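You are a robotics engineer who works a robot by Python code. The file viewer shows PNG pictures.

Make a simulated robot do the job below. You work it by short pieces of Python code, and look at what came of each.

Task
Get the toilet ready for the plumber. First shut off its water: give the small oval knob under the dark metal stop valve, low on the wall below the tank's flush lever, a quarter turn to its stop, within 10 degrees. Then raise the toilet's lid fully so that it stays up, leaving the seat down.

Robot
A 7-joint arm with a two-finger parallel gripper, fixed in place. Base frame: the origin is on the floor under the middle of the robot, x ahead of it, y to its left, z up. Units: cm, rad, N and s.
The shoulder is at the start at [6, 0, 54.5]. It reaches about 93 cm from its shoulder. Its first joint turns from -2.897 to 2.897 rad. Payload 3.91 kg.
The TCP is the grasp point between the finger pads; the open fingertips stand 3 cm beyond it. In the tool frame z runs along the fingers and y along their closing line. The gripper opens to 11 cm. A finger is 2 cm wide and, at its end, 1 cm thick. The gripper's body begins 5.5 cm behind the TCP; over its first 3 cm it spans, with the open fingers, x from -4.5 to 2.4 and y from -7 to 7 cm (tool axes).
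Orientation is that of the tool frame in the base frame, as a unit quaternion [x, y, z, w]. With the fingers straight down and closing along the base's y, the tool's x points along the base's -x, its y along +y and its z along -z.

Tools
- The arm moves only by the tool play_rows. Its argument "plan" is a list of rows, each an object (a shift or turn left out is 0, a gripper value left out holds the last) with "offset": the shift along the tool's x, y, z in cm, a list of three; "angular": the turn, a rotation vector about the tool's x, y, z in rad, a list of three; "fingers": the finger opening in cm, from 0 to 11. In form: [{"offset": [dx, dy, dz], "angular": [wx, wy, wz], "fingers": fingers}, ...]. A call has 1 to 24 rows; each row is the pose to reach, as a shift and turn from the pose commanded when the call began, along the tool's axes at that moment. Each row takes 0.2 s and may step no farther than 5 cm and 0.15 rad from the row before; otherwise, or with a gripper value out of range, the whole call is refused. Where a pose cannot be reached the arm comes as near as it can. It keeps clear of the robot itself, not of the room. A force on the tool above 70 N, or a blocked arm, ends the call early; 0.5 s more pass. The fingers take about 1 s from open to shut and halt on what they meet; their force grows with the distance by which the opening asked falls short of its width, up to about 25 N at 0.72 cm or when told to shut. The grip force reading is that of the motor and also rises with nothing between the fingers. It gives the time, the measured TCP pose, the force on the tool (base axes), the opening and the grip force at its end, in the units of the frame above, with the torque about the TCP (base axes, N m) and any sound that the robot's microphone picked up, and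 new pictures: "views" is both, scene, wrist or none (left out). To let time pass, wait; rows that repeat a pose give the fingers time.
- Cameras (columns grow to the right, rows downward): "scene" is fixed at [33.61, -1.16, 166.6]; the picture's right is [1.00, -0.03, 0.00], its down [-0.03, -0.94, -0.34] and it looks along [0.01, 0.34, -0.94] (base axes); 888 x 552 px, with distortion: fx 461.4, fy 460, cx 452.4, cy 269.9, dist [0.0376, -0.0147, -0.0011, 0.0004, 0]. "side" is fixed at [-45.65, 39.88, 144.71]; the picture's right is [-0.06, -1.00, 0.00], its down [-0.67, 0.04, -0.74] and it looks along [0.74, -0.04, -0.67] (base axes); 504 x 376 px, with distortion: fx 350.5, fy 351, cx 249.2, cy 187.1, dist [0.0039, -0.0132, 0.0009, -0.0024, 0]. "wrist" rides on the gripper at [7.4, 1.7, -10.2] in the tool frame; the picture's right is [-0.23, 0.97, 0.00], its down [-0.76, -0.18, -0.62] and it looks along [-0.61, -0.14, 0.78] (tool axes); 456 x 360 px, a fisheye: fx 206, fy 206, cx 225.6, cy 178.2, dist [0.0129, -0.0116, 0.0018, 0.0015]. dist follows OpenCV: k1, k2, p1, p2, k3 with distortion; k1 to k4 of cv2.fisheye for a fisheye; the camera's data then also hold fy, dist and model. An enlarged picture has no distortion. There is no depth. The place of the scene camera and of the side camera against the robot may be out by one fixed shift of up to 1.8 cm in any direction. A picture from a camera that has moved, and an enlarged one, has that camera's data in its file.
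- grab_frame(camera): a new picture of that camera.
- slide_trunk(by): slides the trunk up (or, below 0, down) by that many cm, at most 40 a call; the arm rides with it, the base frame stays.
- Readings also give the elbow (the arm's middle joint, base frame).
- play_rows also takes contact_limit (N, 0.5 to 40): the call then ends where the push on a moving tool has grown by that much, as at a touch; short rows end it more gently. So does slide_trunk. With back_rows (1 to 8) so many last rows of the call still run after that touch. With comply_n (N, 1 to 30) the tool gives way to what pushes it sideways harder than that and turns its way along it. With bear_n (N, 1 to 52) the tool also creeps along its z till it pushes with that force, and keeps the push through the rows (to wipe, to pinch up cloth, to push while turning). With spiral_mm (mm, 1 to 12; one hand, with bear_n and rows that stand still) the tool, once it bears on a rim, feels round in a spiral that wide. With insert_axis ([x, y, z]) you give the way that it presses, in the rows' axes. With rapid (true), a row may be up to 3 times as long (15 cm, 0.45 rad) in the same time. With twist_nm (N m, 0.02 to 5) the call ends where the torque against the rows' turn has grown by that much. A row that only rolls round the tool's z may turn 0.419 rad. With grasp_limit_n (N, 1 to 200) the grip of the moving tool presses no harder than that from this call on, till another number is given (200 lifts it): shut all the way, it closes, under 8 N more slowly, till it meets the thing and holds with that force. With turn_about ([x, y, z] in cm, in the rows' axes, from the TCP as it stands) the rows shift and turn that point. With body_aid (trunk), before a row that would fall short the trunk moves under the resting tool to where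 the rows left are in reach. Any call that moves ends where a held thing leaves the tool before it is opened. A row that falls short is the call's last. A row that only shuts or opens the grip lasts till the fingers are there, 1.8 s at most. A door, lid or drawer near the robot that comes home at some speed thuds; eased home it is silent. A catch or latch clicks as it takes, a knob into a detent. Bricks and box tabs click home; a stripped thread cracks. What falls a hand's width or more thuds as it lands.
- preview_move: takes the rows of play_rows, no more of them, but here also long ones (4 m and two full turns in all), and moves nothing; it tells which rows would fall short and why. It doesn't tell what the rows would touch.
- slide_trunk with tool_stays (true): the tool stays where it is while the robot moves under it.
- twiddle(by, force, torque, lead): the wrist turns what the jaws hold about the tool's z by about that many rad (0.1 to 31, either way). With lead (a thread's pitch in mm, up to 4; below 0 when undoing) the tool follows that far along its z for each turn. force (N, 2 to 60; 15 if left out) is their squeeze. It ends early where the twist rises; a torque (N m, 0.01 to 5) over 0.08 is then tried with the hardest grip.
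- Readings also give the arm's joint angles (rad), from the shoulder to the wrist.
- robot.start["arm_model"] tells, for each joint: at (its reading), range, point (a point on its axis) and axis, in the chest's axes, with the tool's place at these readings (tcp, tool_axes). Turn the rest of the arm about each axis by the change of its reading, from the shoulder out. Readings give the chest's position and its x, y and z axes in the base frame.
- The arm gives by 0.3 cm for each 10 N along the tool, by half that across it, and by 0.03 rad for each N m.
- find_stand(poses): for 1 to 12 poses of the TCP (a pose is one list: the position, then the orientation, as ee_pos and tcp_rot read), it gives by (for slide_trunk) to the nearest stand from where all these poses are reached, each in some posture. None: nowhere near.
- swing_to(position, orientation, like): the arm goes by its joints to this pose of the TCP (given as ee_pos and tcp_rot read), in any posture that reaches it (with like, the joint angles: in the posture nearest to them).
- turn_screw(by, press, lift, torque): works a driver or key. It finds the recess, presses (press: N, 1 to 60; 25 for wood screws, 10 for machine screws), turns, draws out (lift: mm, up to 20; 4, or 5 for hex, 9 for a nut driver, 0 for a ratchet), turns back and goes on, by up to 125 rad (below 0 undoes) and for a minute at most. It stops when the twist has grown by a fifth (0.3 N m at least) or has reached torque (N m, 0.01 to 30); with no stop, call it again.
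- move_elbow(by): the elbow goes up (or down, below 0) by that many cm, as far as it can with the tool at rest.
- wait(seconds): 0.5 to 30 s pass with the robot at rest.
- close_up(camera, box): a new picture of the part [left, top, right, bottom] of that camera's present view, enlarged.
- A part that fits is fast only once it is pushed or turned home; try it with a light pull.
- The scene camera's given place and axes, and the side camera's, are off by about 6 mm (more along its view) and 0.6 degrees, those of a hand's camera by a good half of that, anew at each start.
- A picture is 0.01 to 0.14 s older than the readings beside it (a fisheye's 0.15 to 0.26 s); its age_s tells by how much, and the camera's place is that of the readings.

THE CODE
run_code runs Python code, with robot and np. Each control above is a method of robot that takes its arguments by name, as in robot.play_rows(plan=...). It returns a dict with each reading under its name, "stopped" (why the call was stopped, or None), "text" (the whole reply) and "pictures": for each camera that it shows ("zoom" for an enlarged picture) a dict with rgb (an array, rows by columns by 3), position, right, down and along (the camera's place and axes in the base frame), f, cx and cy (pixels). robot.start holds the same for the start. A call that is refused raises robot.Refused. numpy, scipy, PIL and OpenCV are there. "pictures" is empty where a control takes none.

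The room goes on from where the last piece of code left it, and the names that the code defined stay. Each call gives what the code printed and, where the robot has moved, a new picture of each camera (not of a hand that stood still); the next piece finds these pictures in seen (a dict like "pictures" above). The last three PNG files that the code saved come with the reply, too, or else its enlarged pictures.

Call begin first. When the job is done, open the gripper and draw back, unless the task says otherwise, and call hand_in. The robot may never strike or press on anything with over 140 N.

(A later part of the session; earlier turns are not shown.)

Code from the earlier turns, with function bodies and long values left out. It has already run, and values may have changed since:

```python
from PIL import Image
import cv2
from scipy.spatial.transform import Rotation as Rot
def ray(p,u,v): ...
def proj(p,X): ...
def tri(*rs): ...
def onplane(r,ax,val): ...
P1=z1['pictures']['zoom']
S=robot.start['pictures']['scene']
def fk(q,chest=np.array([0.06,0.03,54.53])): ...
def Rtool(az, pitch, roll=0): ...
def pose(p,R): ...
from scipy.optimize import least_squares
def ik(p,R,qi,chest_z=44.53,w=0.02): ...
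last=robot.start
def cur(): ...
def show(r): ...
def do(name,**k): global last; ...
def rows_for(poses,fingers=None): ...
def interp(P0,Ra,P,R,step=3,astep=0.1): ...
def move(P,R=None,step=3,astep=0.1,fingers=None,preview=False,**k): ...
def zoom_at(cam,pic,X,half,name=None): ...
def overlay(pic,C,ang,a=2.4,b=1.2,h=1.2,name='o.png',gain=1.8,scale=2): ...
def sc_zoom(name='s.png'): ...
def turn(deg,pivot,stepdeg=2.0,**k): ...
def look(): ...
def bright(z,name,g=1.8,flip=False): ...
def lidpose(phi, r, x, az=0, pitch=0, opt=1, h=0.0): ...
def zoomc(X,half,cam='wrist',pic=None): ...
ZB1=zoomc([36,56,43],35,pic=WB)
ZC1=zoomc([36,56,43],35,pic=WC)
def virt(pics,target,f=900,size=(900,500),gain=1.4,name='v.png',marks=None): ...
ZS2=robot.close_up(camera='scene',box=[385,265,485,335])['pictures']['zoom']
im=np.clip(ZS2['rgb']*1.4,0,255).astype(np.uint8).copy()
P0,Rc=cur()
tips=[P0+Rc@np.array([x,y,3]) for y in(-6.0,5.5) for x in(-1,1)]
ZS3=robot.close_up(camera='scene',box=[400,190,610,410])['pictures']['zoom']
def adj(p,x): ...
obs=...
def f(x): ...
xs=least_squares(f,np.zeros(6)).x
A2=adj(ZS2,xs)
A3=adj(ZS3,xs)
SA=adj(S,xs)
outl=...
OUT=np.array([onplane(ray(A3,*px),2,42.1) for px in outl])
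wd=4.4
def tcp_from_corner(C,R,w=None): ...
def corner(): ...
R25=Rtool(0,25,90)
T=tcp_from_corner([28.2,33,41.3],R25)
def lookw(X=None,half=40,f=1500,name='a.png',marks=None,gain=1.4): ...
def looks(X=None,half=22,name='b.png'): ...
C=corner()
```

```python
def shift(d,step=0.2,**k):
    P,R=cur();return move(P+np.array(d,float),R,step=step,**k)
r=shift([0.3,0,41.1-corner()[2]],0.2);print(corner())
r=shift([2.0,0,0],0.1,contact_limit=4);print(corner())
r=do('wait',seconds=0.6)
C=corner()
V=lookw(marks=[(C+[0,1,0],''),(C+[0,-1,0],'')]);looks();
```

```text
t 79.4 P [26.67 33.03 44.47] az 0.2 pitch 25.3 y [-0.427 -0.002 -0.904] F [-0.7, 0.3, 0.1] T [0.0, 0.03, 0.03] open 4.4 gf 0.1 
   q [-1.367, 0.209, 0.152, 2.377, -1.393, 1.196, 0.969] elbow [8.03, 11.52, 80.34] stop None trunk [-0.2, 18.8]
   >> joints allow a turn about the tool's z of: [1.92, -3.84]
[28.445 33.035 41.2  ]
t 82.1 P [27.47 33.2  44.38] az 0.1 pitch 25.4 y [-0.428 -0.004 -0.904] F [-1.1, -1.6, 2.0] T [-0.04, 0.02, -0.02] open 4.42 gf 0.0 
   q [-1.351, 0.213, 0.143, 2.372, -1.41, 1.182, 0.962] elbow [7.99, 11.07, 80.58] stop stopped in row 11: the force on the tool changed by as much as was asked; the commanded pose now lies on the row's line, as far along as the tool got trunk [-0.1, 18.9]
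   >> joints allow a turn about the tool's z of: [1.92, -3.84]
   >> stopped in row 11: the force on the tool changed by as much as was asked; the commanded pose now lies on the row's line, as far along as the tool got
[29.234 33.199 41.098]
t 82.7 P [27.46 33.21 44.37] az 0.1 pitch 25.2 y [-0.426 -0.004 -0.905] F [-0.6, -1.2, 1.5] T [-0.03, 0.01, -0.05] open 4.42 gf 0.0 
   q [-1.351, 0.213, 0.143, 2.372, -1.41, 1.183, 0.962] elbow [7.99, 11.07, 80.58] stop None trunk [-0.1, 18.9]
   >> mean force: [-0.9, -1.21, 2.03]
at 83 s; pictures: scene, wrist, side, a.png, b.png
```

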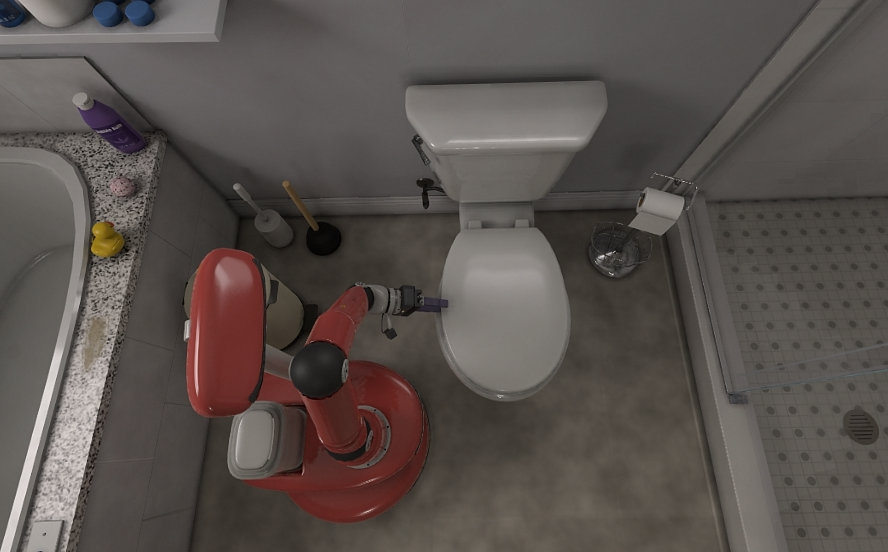

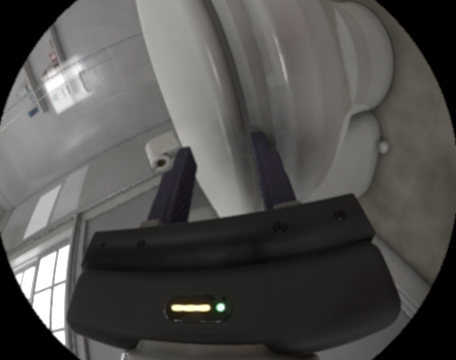

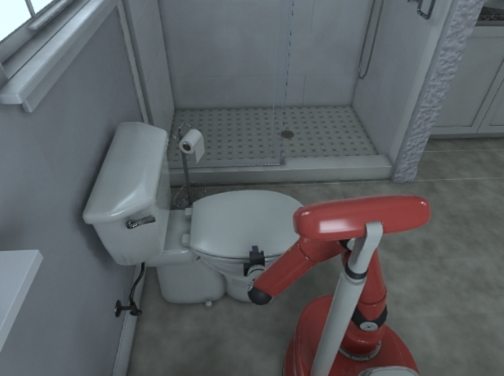

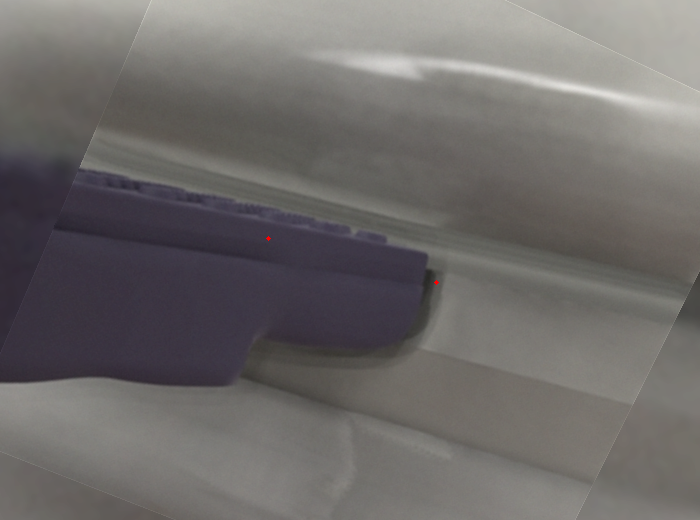

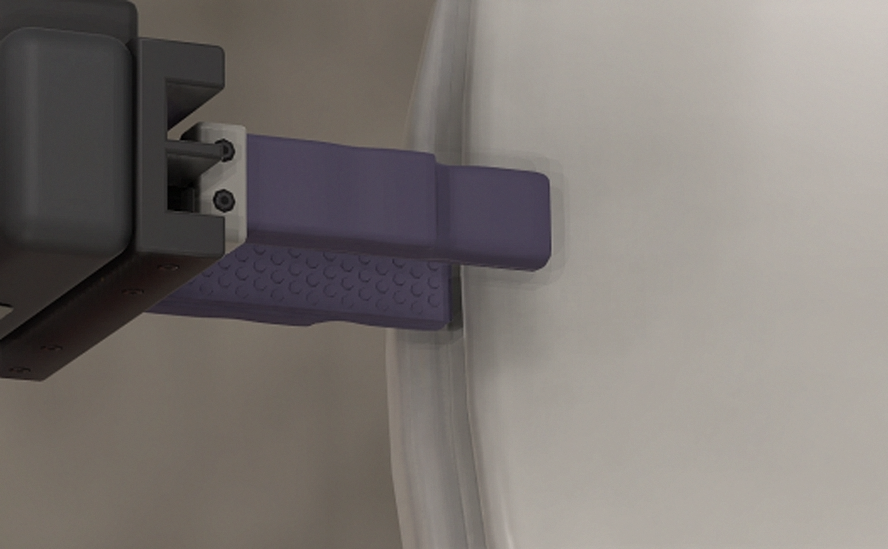

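```python
r=shift([0,0,0.3],0.15);print(corner())
r=shift([1.2,0,0],0.08,contact_limit=4);print(corner())
r=do('wait',seconds=0.6)
C=corner()
V=lookw();looks();
```

```text
t 83.4 P [27.37 33.08 44.46] az 0.1 pitch 25.4 y [-0.428 -0.004 -0.904] F [0.2, 0.0, -0.9] T [-0.05, 0.0, -0.05] open 4.39 gf 0.0 
   q [-1.349, 0.204, 0.145, 2.372, -1.407, 1.183, 0.953] elbow [7.79, 11.2, 80.56] stop None trunk [-0.1, 18.9]
   >> joints allow a turn about the tool's z of: [1.92, -3.84]
[29.141 33.079 41.192]
t 85.0 P [27.54 33.2  44.49] az 0.1 pitch 25.4 y [-0.428 -0.004 -0.904] F [-2.3, -1.4, 1.0] T [-0.07, 0.02, 0.0] open 4.39 gf 0.1 
   q [-1.347, 0.206, 0.143, 2.372, -1.41, 1.18, 0.955] elbow [7.96, 11.4, 80.64] stop stopped in row 5: the force on the tool changed by as much as was asked; the commanded pose now lies on the row's line, as far along as the tool got trunk [-0.1, 18.9]
   >> joints allow a turn about the tool's z of: [1.92, -3.84]
   >> stopped in row 5: the force on the tool changed by as much as was asked; the commanded pose now lies on the row's line, as far along as the tool got
[29.311 33.199 41.222]
t 85.6 P [27.54 33.2  44.49] az 0.1 pitch 25.4 y [-0.428 -0.004 -0.904] F [-1.6, -1.3, 0.6] T [-0.05, 0.01, -0.02] open 4.39 gf 0.0 
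   q [-1.347, 0.206, 0.143, 2.372, -1.41, 1.18, 0.955] elbow [7.96, 11.4, 80.64] stop None trunk [-0.1, 18.9]
   >> mean force: [-1.51, -1.1, 1.12]
at 86 s; pictures: scene, wrist, side, a.png, b.png
```

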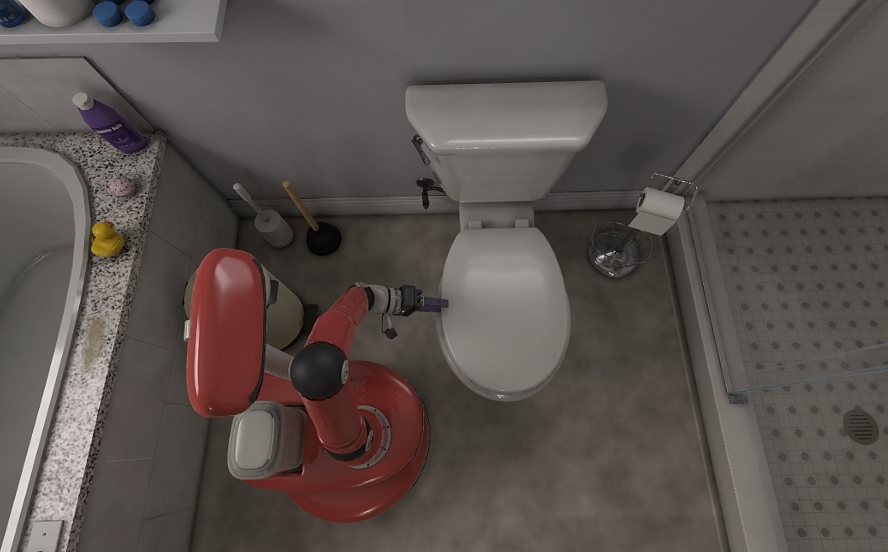

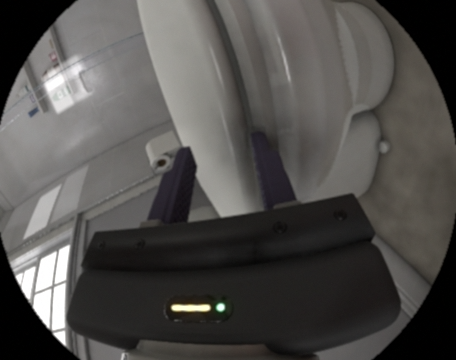

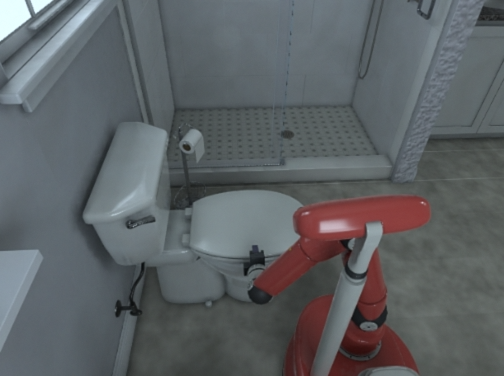

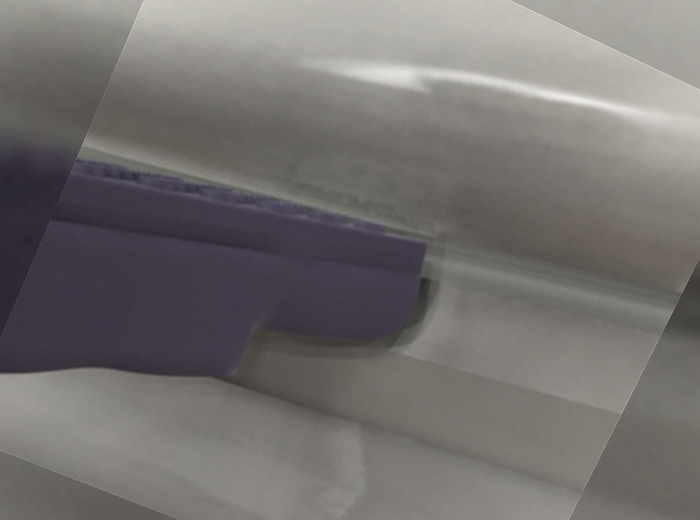

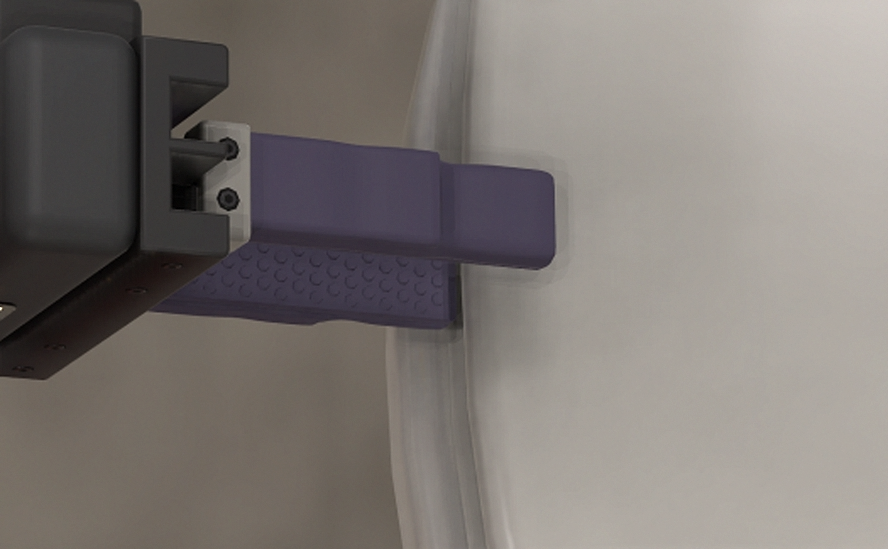

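```python
def quiet(fn,*a,**k):
    import io,contextlib
    with contextlib.redirect_stdout(io.StringIO()):
        return fn(*a,**k)
for i in range(2):
    r=quiet(shift,[0,0,0.35],0.18);print('up',corner(),r['ft_force'])
    r=quiet(shift,[1.0,0,0],0.08,contact_limit=4)
    r2=quiet(do,'wait',seconds=0.6);print('in',corner(),r['stopped'] is not None,r2['mean force'],r2['ft_torque'])
    if r2['mean force'][2]<0.3:break
V=lookw();looks();
```

```text
up [29.371 33.089 41.572] [0.3, -0.7, 0.8]
in [29.324 33.309 41.738] True [0.1, 0.26, -0.41] [0.0, 0.01, 0.01]
at 88 s; pictures: scene, wrist, side, a.png, b.png
```

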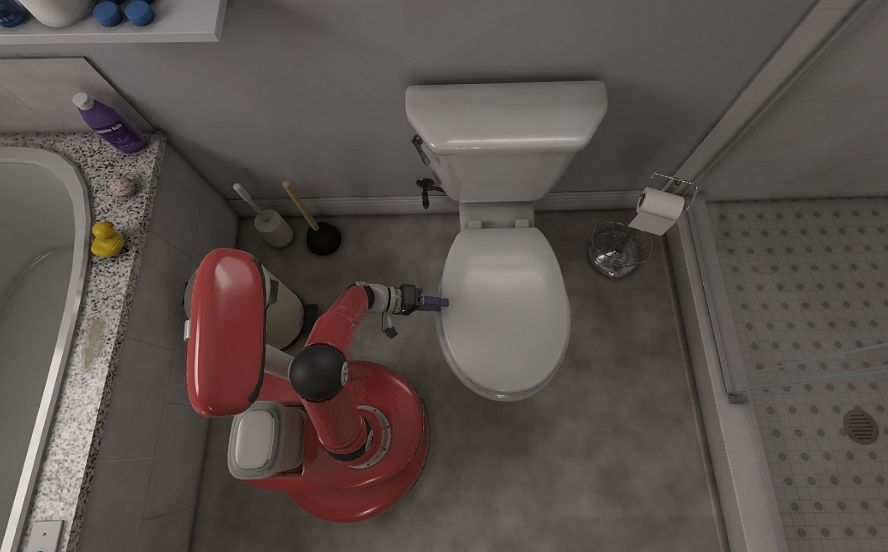

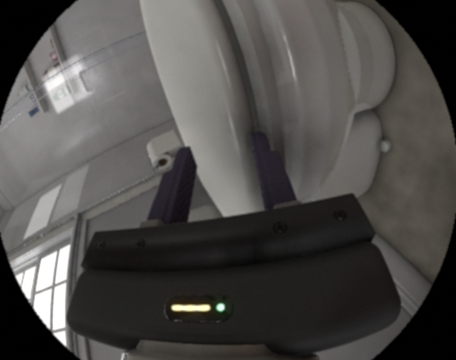

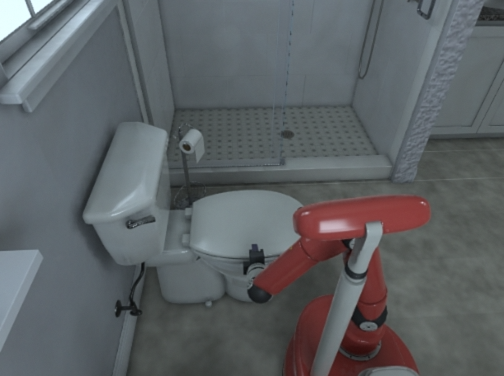

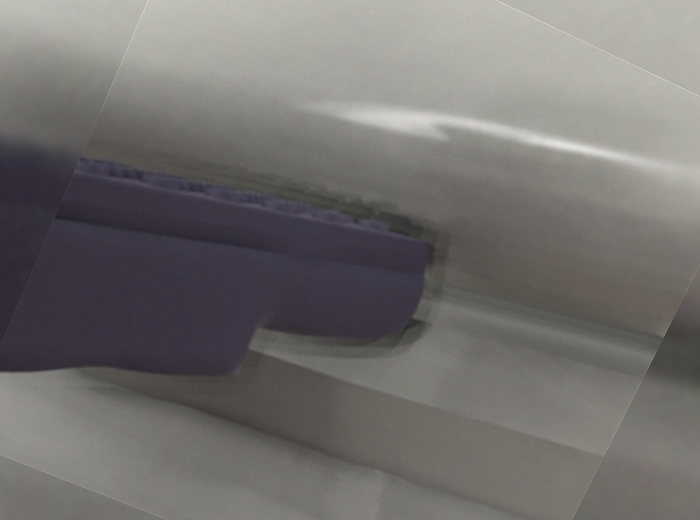

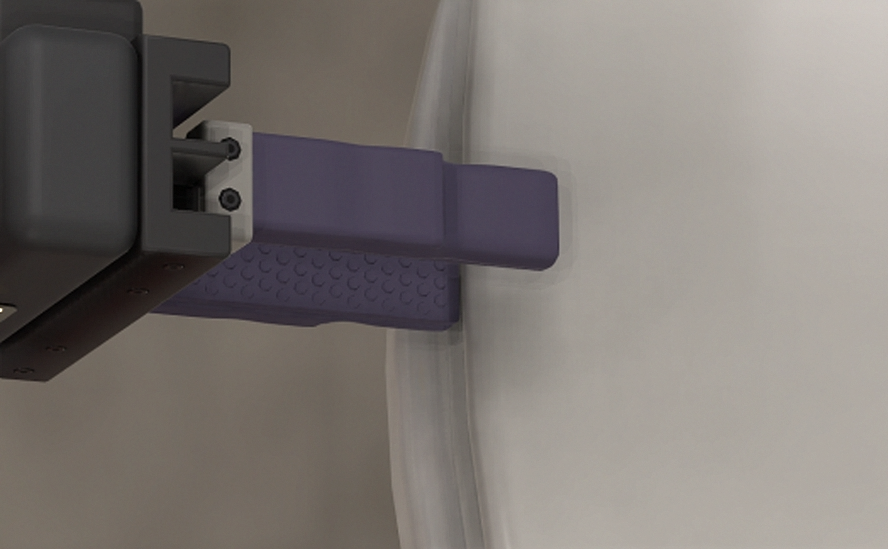

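```python
r=quiet(shift,[-1.3,0,0.2],0.4)
wd=5.6
R45=Rtool(0,46,90)
r=move(tcp_from_corner([27.8,33,42.0],R45),R45,step=0.5,astep=0.04,fingers=wd);print(corner())
for i in range(2):
    r=quiet(move,tcp_from_corner([28.5,33,41.05],R45),R45,step=0.3);print(corner())
r=shift([1.8,0,0],0.08,contact_limit=5);print(corner())
r=do('wait',seconds=0.6)
V=lookw();looks();
```

```text
t 91.4 P [27.84 33.02 46.18] az 0.1 pitch 45.9 y [-0.718  0.008 -0.696] F [-0.3, -0.2, -0.5] T [0.02, -0.03, 0.01] open 5.62 gf 0.1 
   q [-1.225, 0.056, 0.126, 2.269, -1.026, 0.925, 0.485] elbow [7.79, 5.61, 81.94] stop None trunk [-0.1, 18.9]
   >> joints allow a turn about the tool's z of: [2.443, -3.491]
[27.91  33.047 42.07 ]
[28.234 32.873 40.86 ]
[28.594 33.053 41.16 ]
t 97.0 P [29.58 33.07 45.25] az -0.6 pitch 46.2 y [-0.722 -0.    -0.692] F [-0.3, -0.9, 1.0] T [-0.05, 0.09, 0.0] open 5.57 gf 0.1 
   q [-1.194, 0.086, 0.105, 2.26, -1.052, 0.89, 0.469] elbow [8.01, 6.67, 81.73] stop stopped in row 17: the force on the tool changed by as much as was asked; the commanded pose now lies on the row's line, as far along as the tool got trunk [-0.1, 18.9]
   >> joints allow a turn about the tool's z of: [2.443, -3.491]
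   >> stopped in row 17: the force on the tool changed by as much as was asked; the commanded pose now lies on the row's line, as far along as the tool got
[29.644 33.047 41.157]
t 97.6 P [29.57 33.07 45.25] az -0.6 pitch 46.2 y [-0.722 -0.    -0.692] F [-1.4, -2.4, 2.3] T [-0.05, 0.08, -0.03] open 5.57 gf 0.1 
   q [-1.194, 0.086, 0.105, 2.26, -1.054, 0.89, 0.469] elbow [8.01, 6.67, 81.73] stop None trunk [-0.1, 18.9]
   >> mean force: [-1.43, -1.52, 2.44]
at 98 s; pictures: scene, wrist, side, a.png, b.png
```

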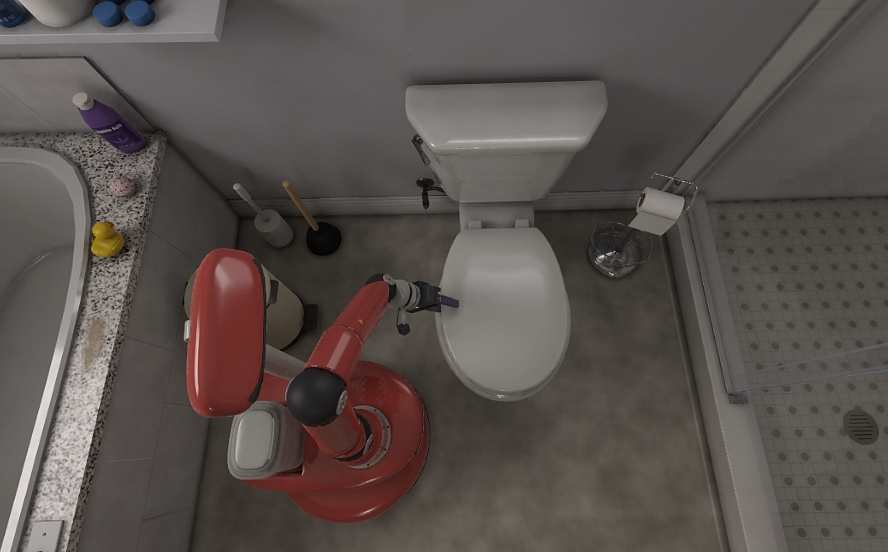

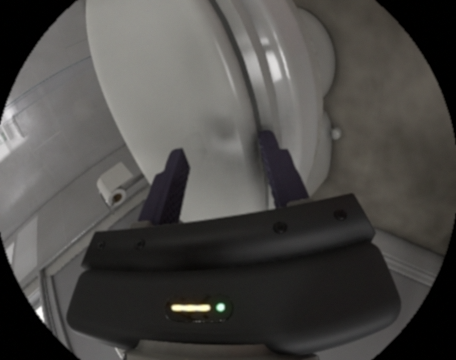

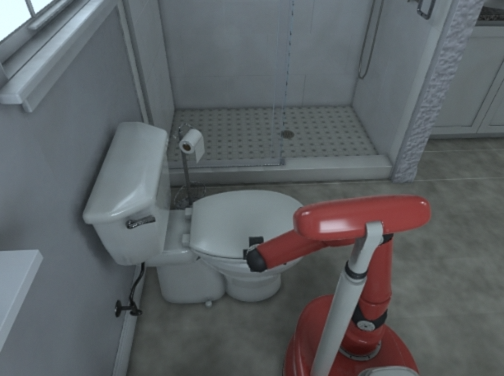

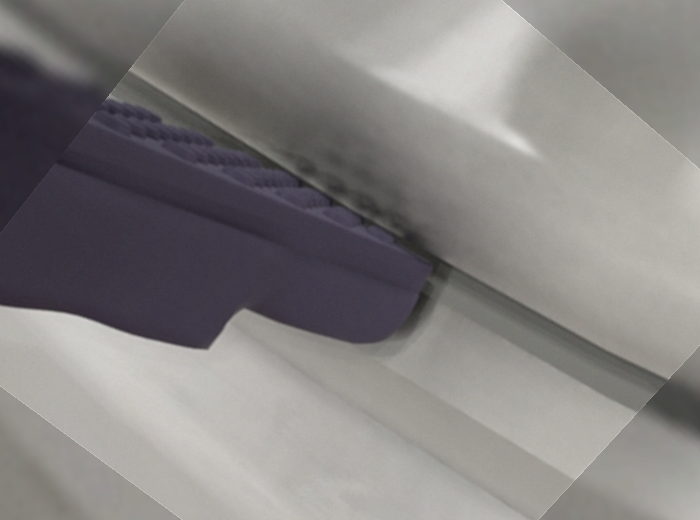

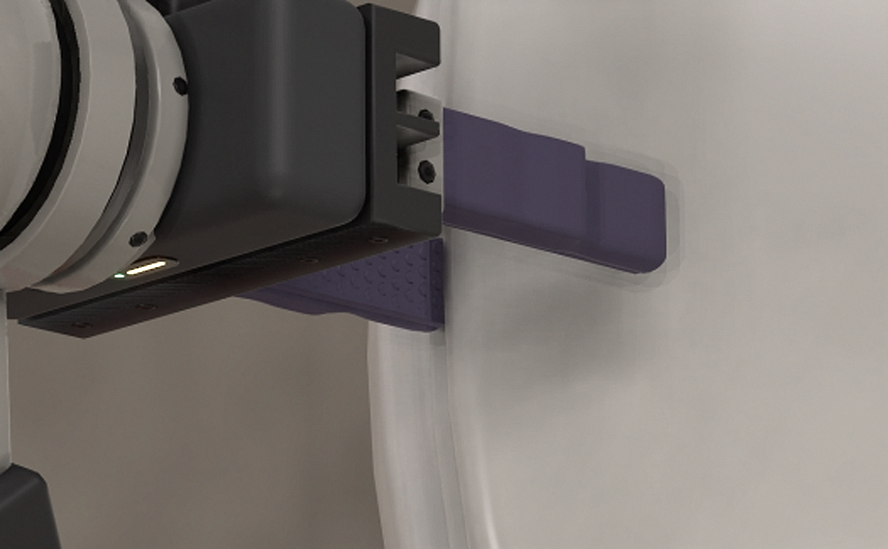

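```python
r=quiet(shift,[0.25,0,0.35],0.12,contact_limit=25);r2=quiet(do,'wait',seconds=0.5);print(corner(),r['stopped'],r2['mean force'],r2['ft_torque'],r2['opening'])
r=quiet(shift,[0.2,0,0.35],0.12,contact_limit=25);r2=quiet(do,'wait',seconds=0.5);print(corner(),r['stopped'],r2['mean force'],r2['ft_torque'],r2['opening'])
V=lookw();looks();
```

```text
[29.694 32.946 41.205] None [-5.36, -1.4, -5.73] [-0.01, 0.23, 0.03] 5.78
[29.658 32.961 41.477] None [-10.85, -2.05, -8.79] [-0.07, 0.38, -0.03] 5.89
at 101 s; pictures: scene, wrist, side, a.png, b.png
```

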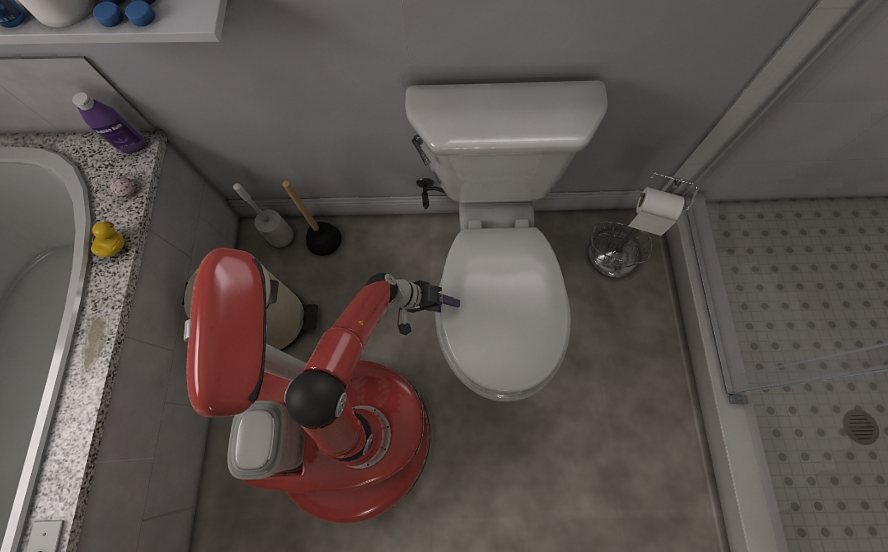

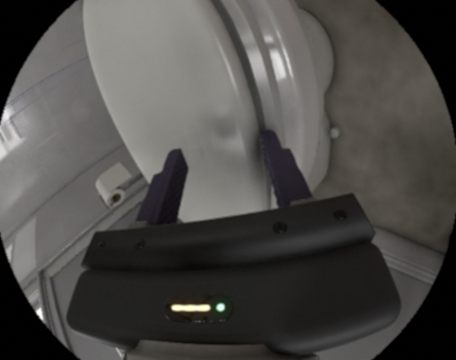

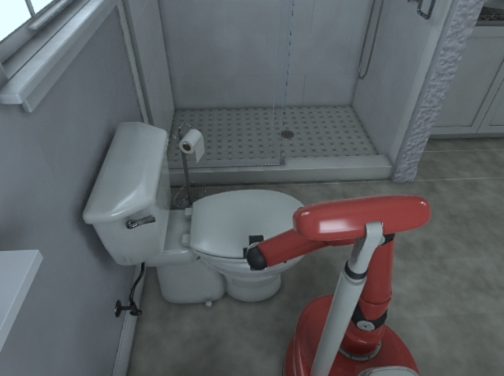

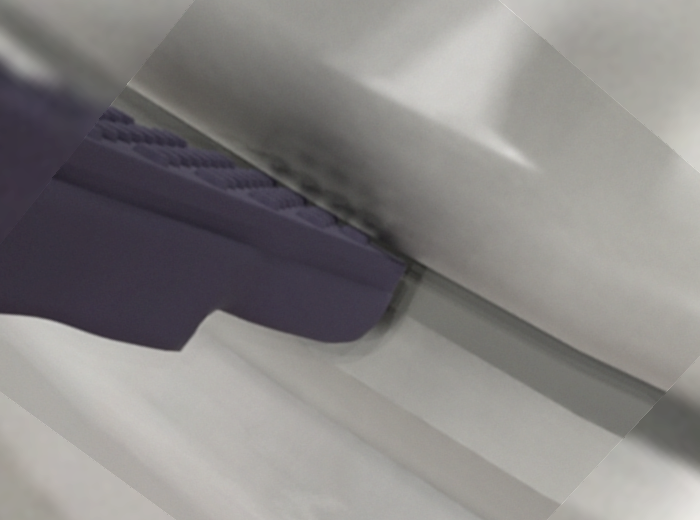

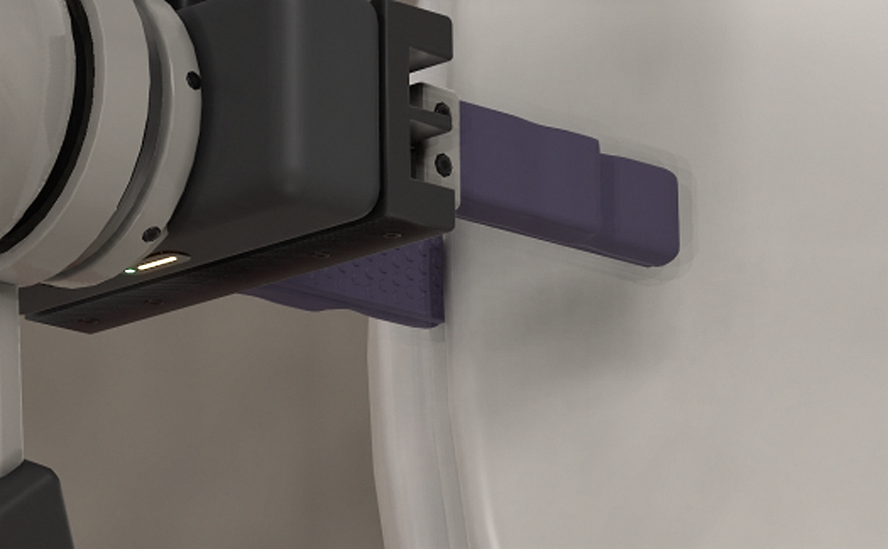

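```python
def st(tag=''):
    r2=quiet(do,'wait',seconds=0.5);P,R=cur()
    print(tag,'corner',corner(),'pitch %.1f'%np.degrees(-np.arcsin(R[2,2])),'F',r2['mean force'],'T',r2['ft_torque'],'open',r2['opening'],'q',r2['joint angles'])
    for l in r2['text'].split('\n'):
        if 'sound' in l or 'heard' in l: print(l)
r=quiet(shift,[0.08,0,0.8],0.15,contact_limit=25);st(r['stopped'])
r=quiet(shift,[0.0,0.08,1.2],0.15,contact_limit=25);st(r['stopped'])
V=lookw();looks();
```

```text
None corner [29.683 33.226 42.137] pitch 46.8 F [-10.84, -1.33, -9.0] T [-0.15, 0.42, 0.01] open 5.89 q [-1.182, 0.063, 0.105, 2.239, -1.011, 0.895, 0.401]
None corner [29.558 33.19  43.341] pitch 47.0 F [-9.92, 0.31, -8.92] T [-0.09, 0.39, 0.12] open 5.91 q [-1.18, 0.044, 0.106, 2.222, -0.986, 0.909, 0.361]
at 106 s; pictures: scene, wrist, side, a.png, b.png
```

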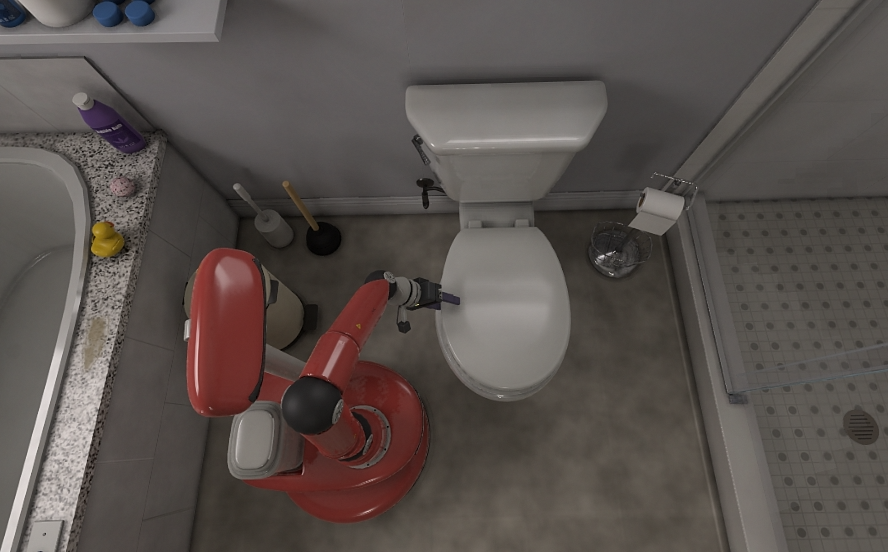

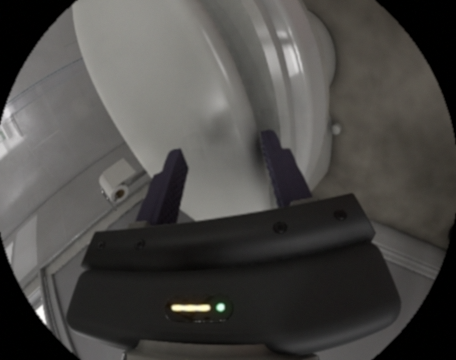

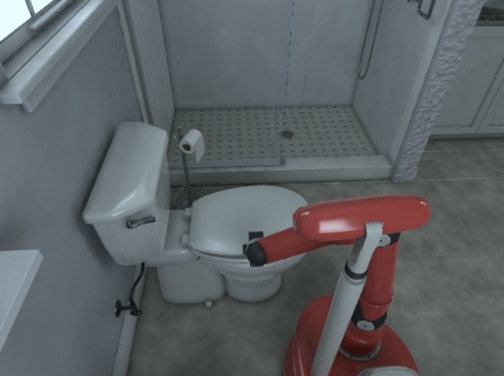

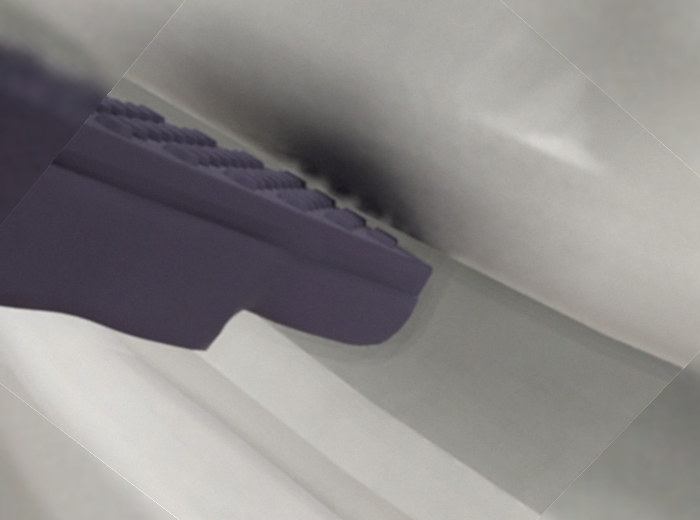

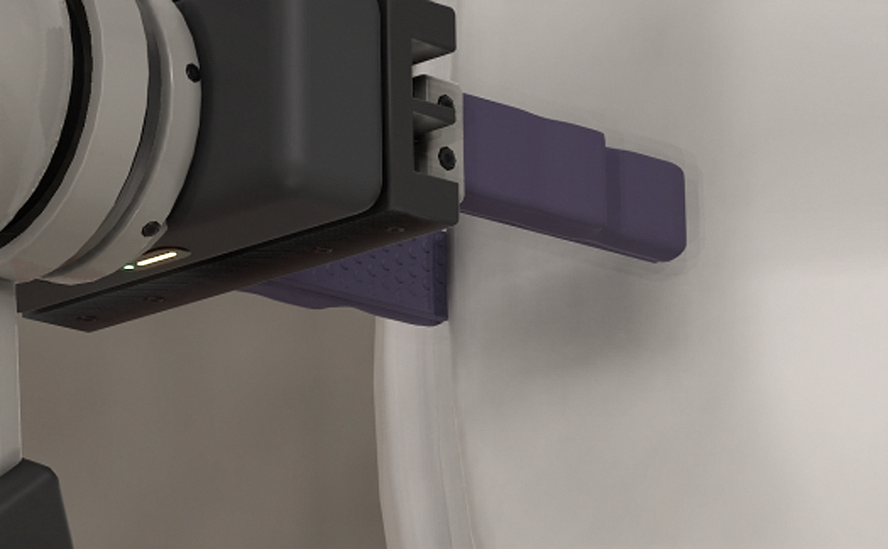

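```python
def roll_about(rv_deg,pivot,d=(0,0,0),n=8,**k):
    P0,Rc=cur();ps=[]
    for i in range(1,n+1):
        Q=Rot.from_rotvec(np.radians(np.array(rv_deg,float))*i/n).as_matrix()
        ps.append((pivot+Q@(P0-pivot)+np.array(d,float)*i/n,Q@Rc))
    return do('play_rows',plan=rows_for(ps),**k)
for i in range(3):
    P,R=cur()
    r=quiet(roll_about,[0,-11,0],corner()-0.15*R[:,2],d=[0.15,0,0.0],n=10,contact_limit=25);st(r['stopped'])
    if r['stopped'] or last['ft_force'][2]>-4:break
V=lookw();looks();
```

```text
None corner [29.732 33.22  43.547] pitch 36.3 F [-13.9, -0.62, -7.34] T [-0.11, 0.65, 0.12] open 5.9 q [-1.236, 0.073, 0.147, 2.285, -1.21, 1.021, 0.613]
None corner [29.676 33.098 43.578] pitch 25.4 F [-14.3, -2.62, -6.22] T [-0.13, 0.67, 0.13] open 5.86 q [-1.293, 0.138, 0.176, 2.339, -1.379, 1.182, 0.834]
None corner [29.55  33.129 43.588] pitch 15.3 F [-19.52, -2.7, -6.5] T [-0.14, 0.85, 0.18] open 5.87 q [-1.344, 0.225, 0.187, 2.377, -1.494, 1.354, 1.002]
at 114 s; pictures: scene, wrist, side, a.png, b.png
```

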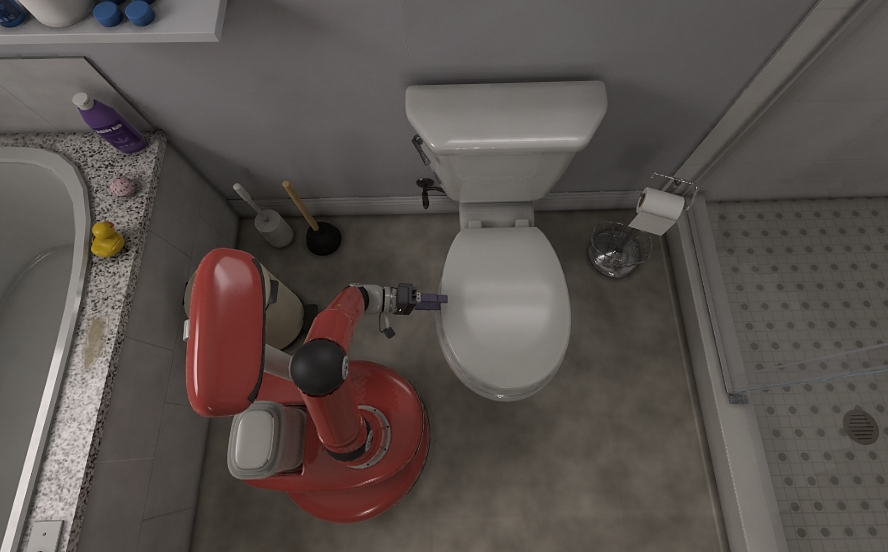

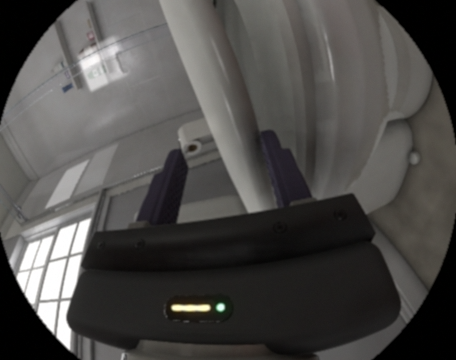

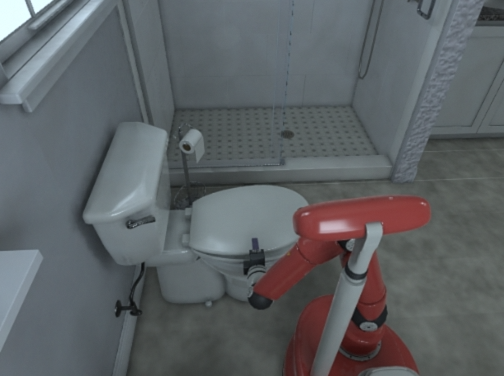

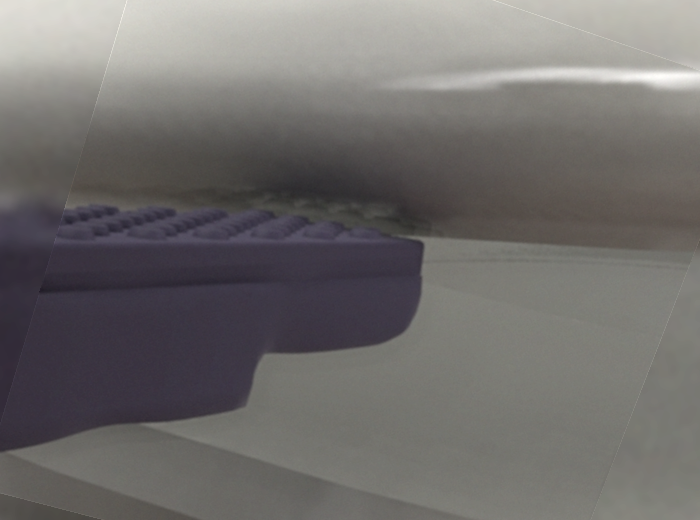

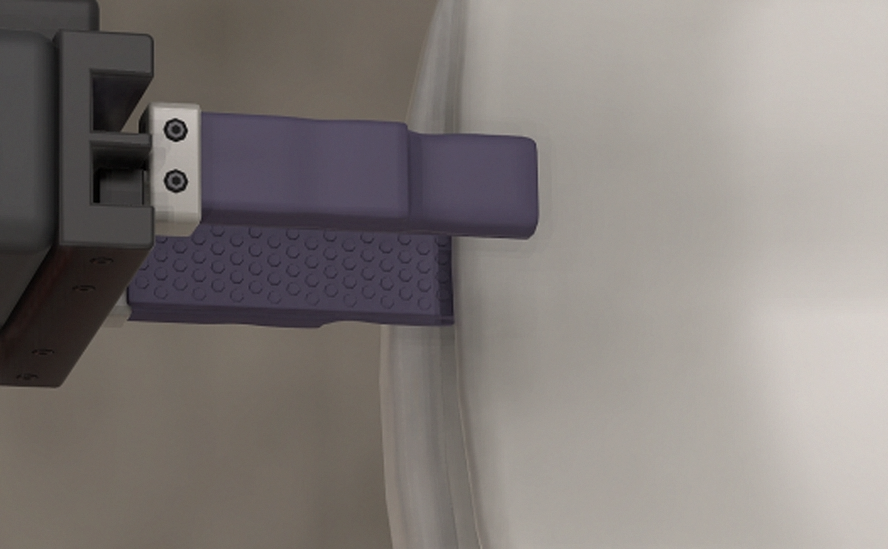

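```python
for i in range(2):
    r=quiet(shift,[0.25,-0.9,0.1],0.12,contact_limit=22);st(r['stopped'])
    if r['stopped'] or last['ft_force'][2]>-3:break
V=lookw();looks();
```

```text
None corner [29.799 32.989 43.615] pitch 15.0 F [-19.27, 10.85, -9.55] T [0.33, 0.91, 0.44] open 5.94 q [-1.34, 0.208, 0.187, 2.403, -1.518, 1.34, 1.03]
stopped in row 5: the force on the tool changed by as much as was asked; the commanded pose now lies on the row's line, as far along as the tool got corner [29.733 32.426 43.556] pitch 15.3 F [-4.46, -3.26, -6.11] T [-0.2, 0.24, -0.03] open 5.77 q [-1.339, 0.206, 0.188, 2.414, -1.511, 1.339, 1.025]
at 119 s; pictures: scene, wrist, side, a.png, b.png
```

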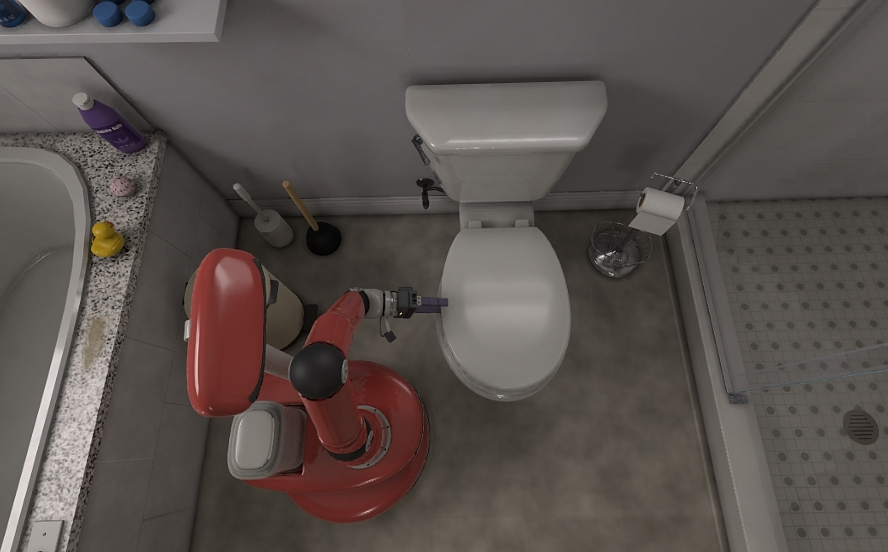

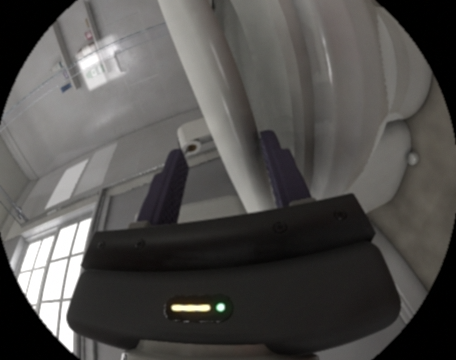

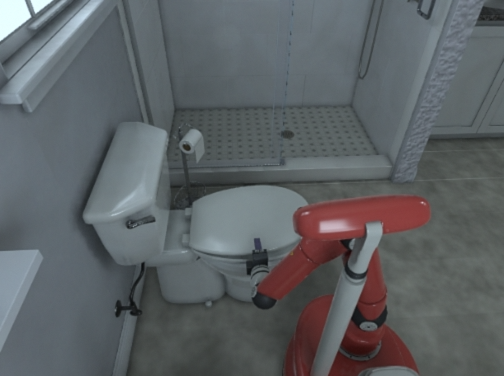

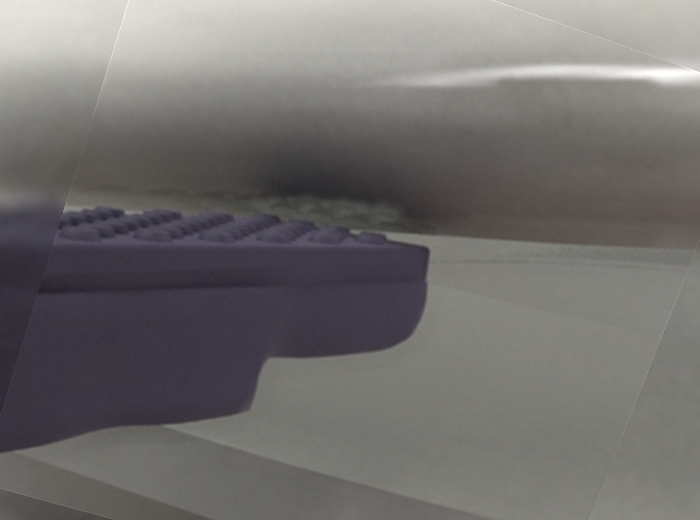

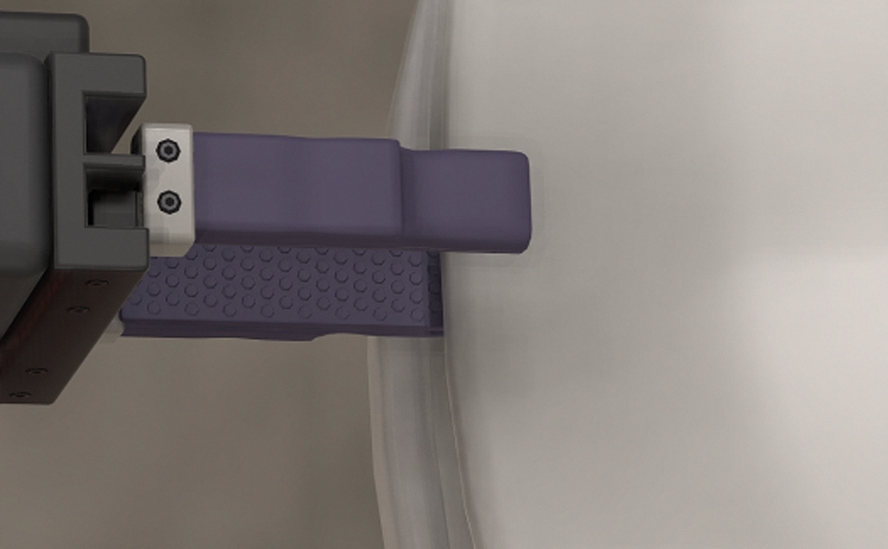

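```python
r=quiet(shift,[0.35,0,0.05],0.1,contact_limit=38);st(r['stopped'])
if not r['stopped']:
    r=quiet(shift,[0.5,-1.1,0.1],0.12,contact_limit=38);st(r['stopped'])
V=lookw();looks();
```

```text
None corner [29.739 32.429 43.548] pitch 15.8 F [-11.62, -3.67, -7.54] T [-0.21, 0.59, 0.05] open 5.85 q [-1.333, 0.197, 0.188, 2.414, -1.51, 1.325, 1.014]
None corner [29.856 31.85  43.683] pitch 16.4 F [-16.03, 8.36, -8.29] T [0.19, 0.77, 0.32] open 5.88 q [-1.323, 0.166, 0.187, 2.443, -1.529, 1.299, 1.025]
at 124 s; pictures: scene, wrist, side, a.png, b.png
```

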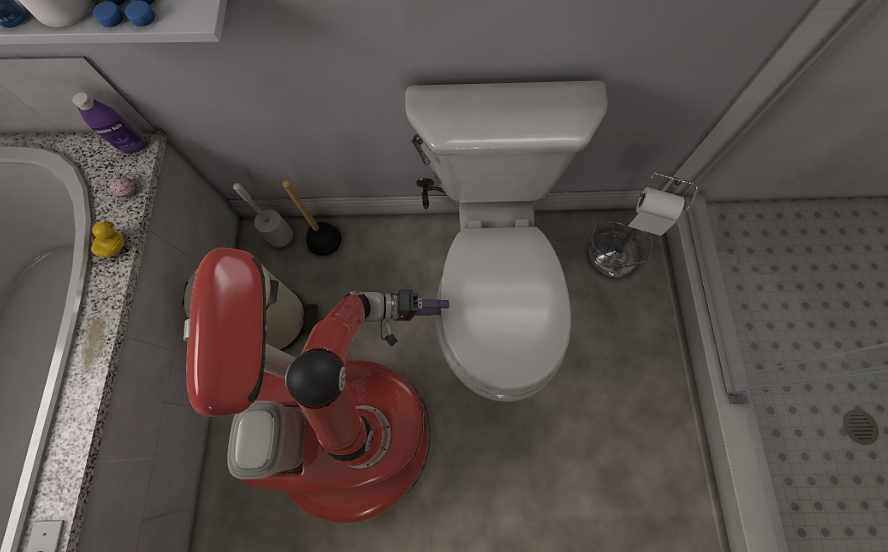

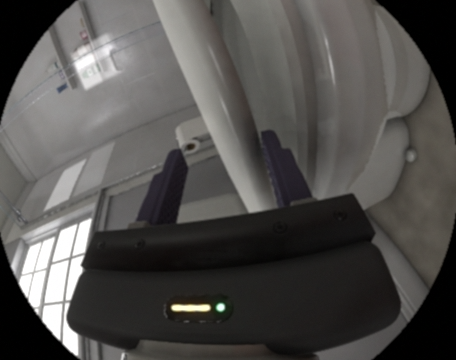

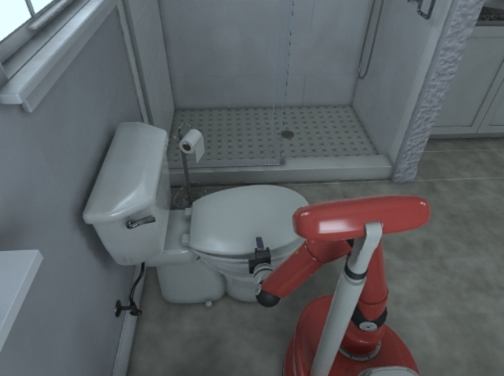

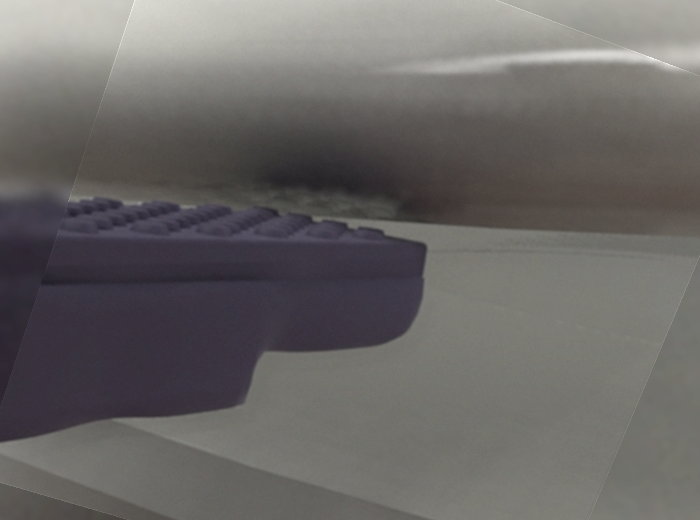

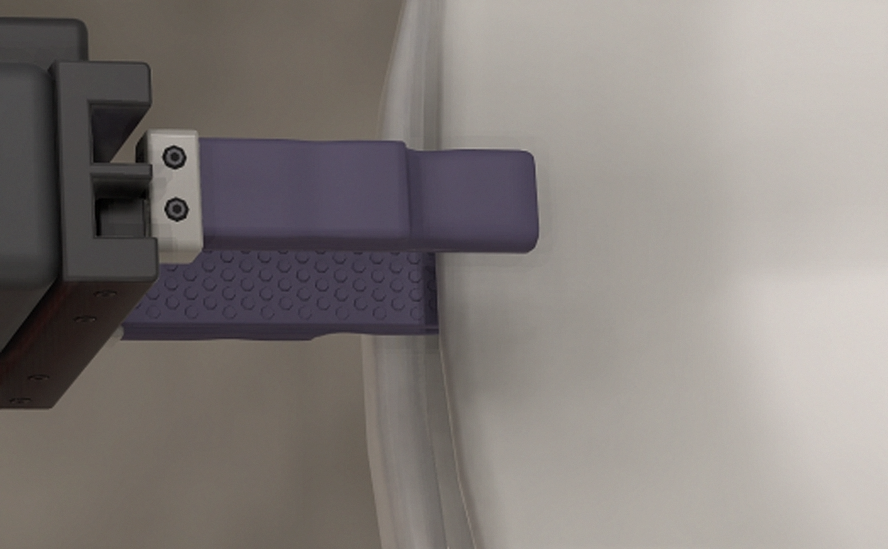

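```python
r=quiet(shift,[0.3,2.0,0.0],0.15,contact_limit=40);st(r['stopped'])
if not r['stopped']:
    r=quiet(shift,[0.5,1.0,0.0],0.15,contact_limit=38);st(r['stopped'])
V=lookw();looks();
```

```text
None corner [30.839 33.089 43.492] pitch 15.3 F [-5.98, -7.08, -7.98] T [-0.33, 0.28, -0.05] open 5.8 q [-1.316, 0.222, 0.178, 2.384, -1.531, 1.325, 1.002]
None corner [31.258 34.099 43.447] pitch 15.3 F [-6.55, -7.25, -8.14] T [-0.3, 0.28, 0.0] open 5.81 q [-1.311, 0.239, 0.175, 2.353, -1.541, 1.321, 0.988]
at 130 s; pictures: scene, wrist, side, a.png, b.png
```

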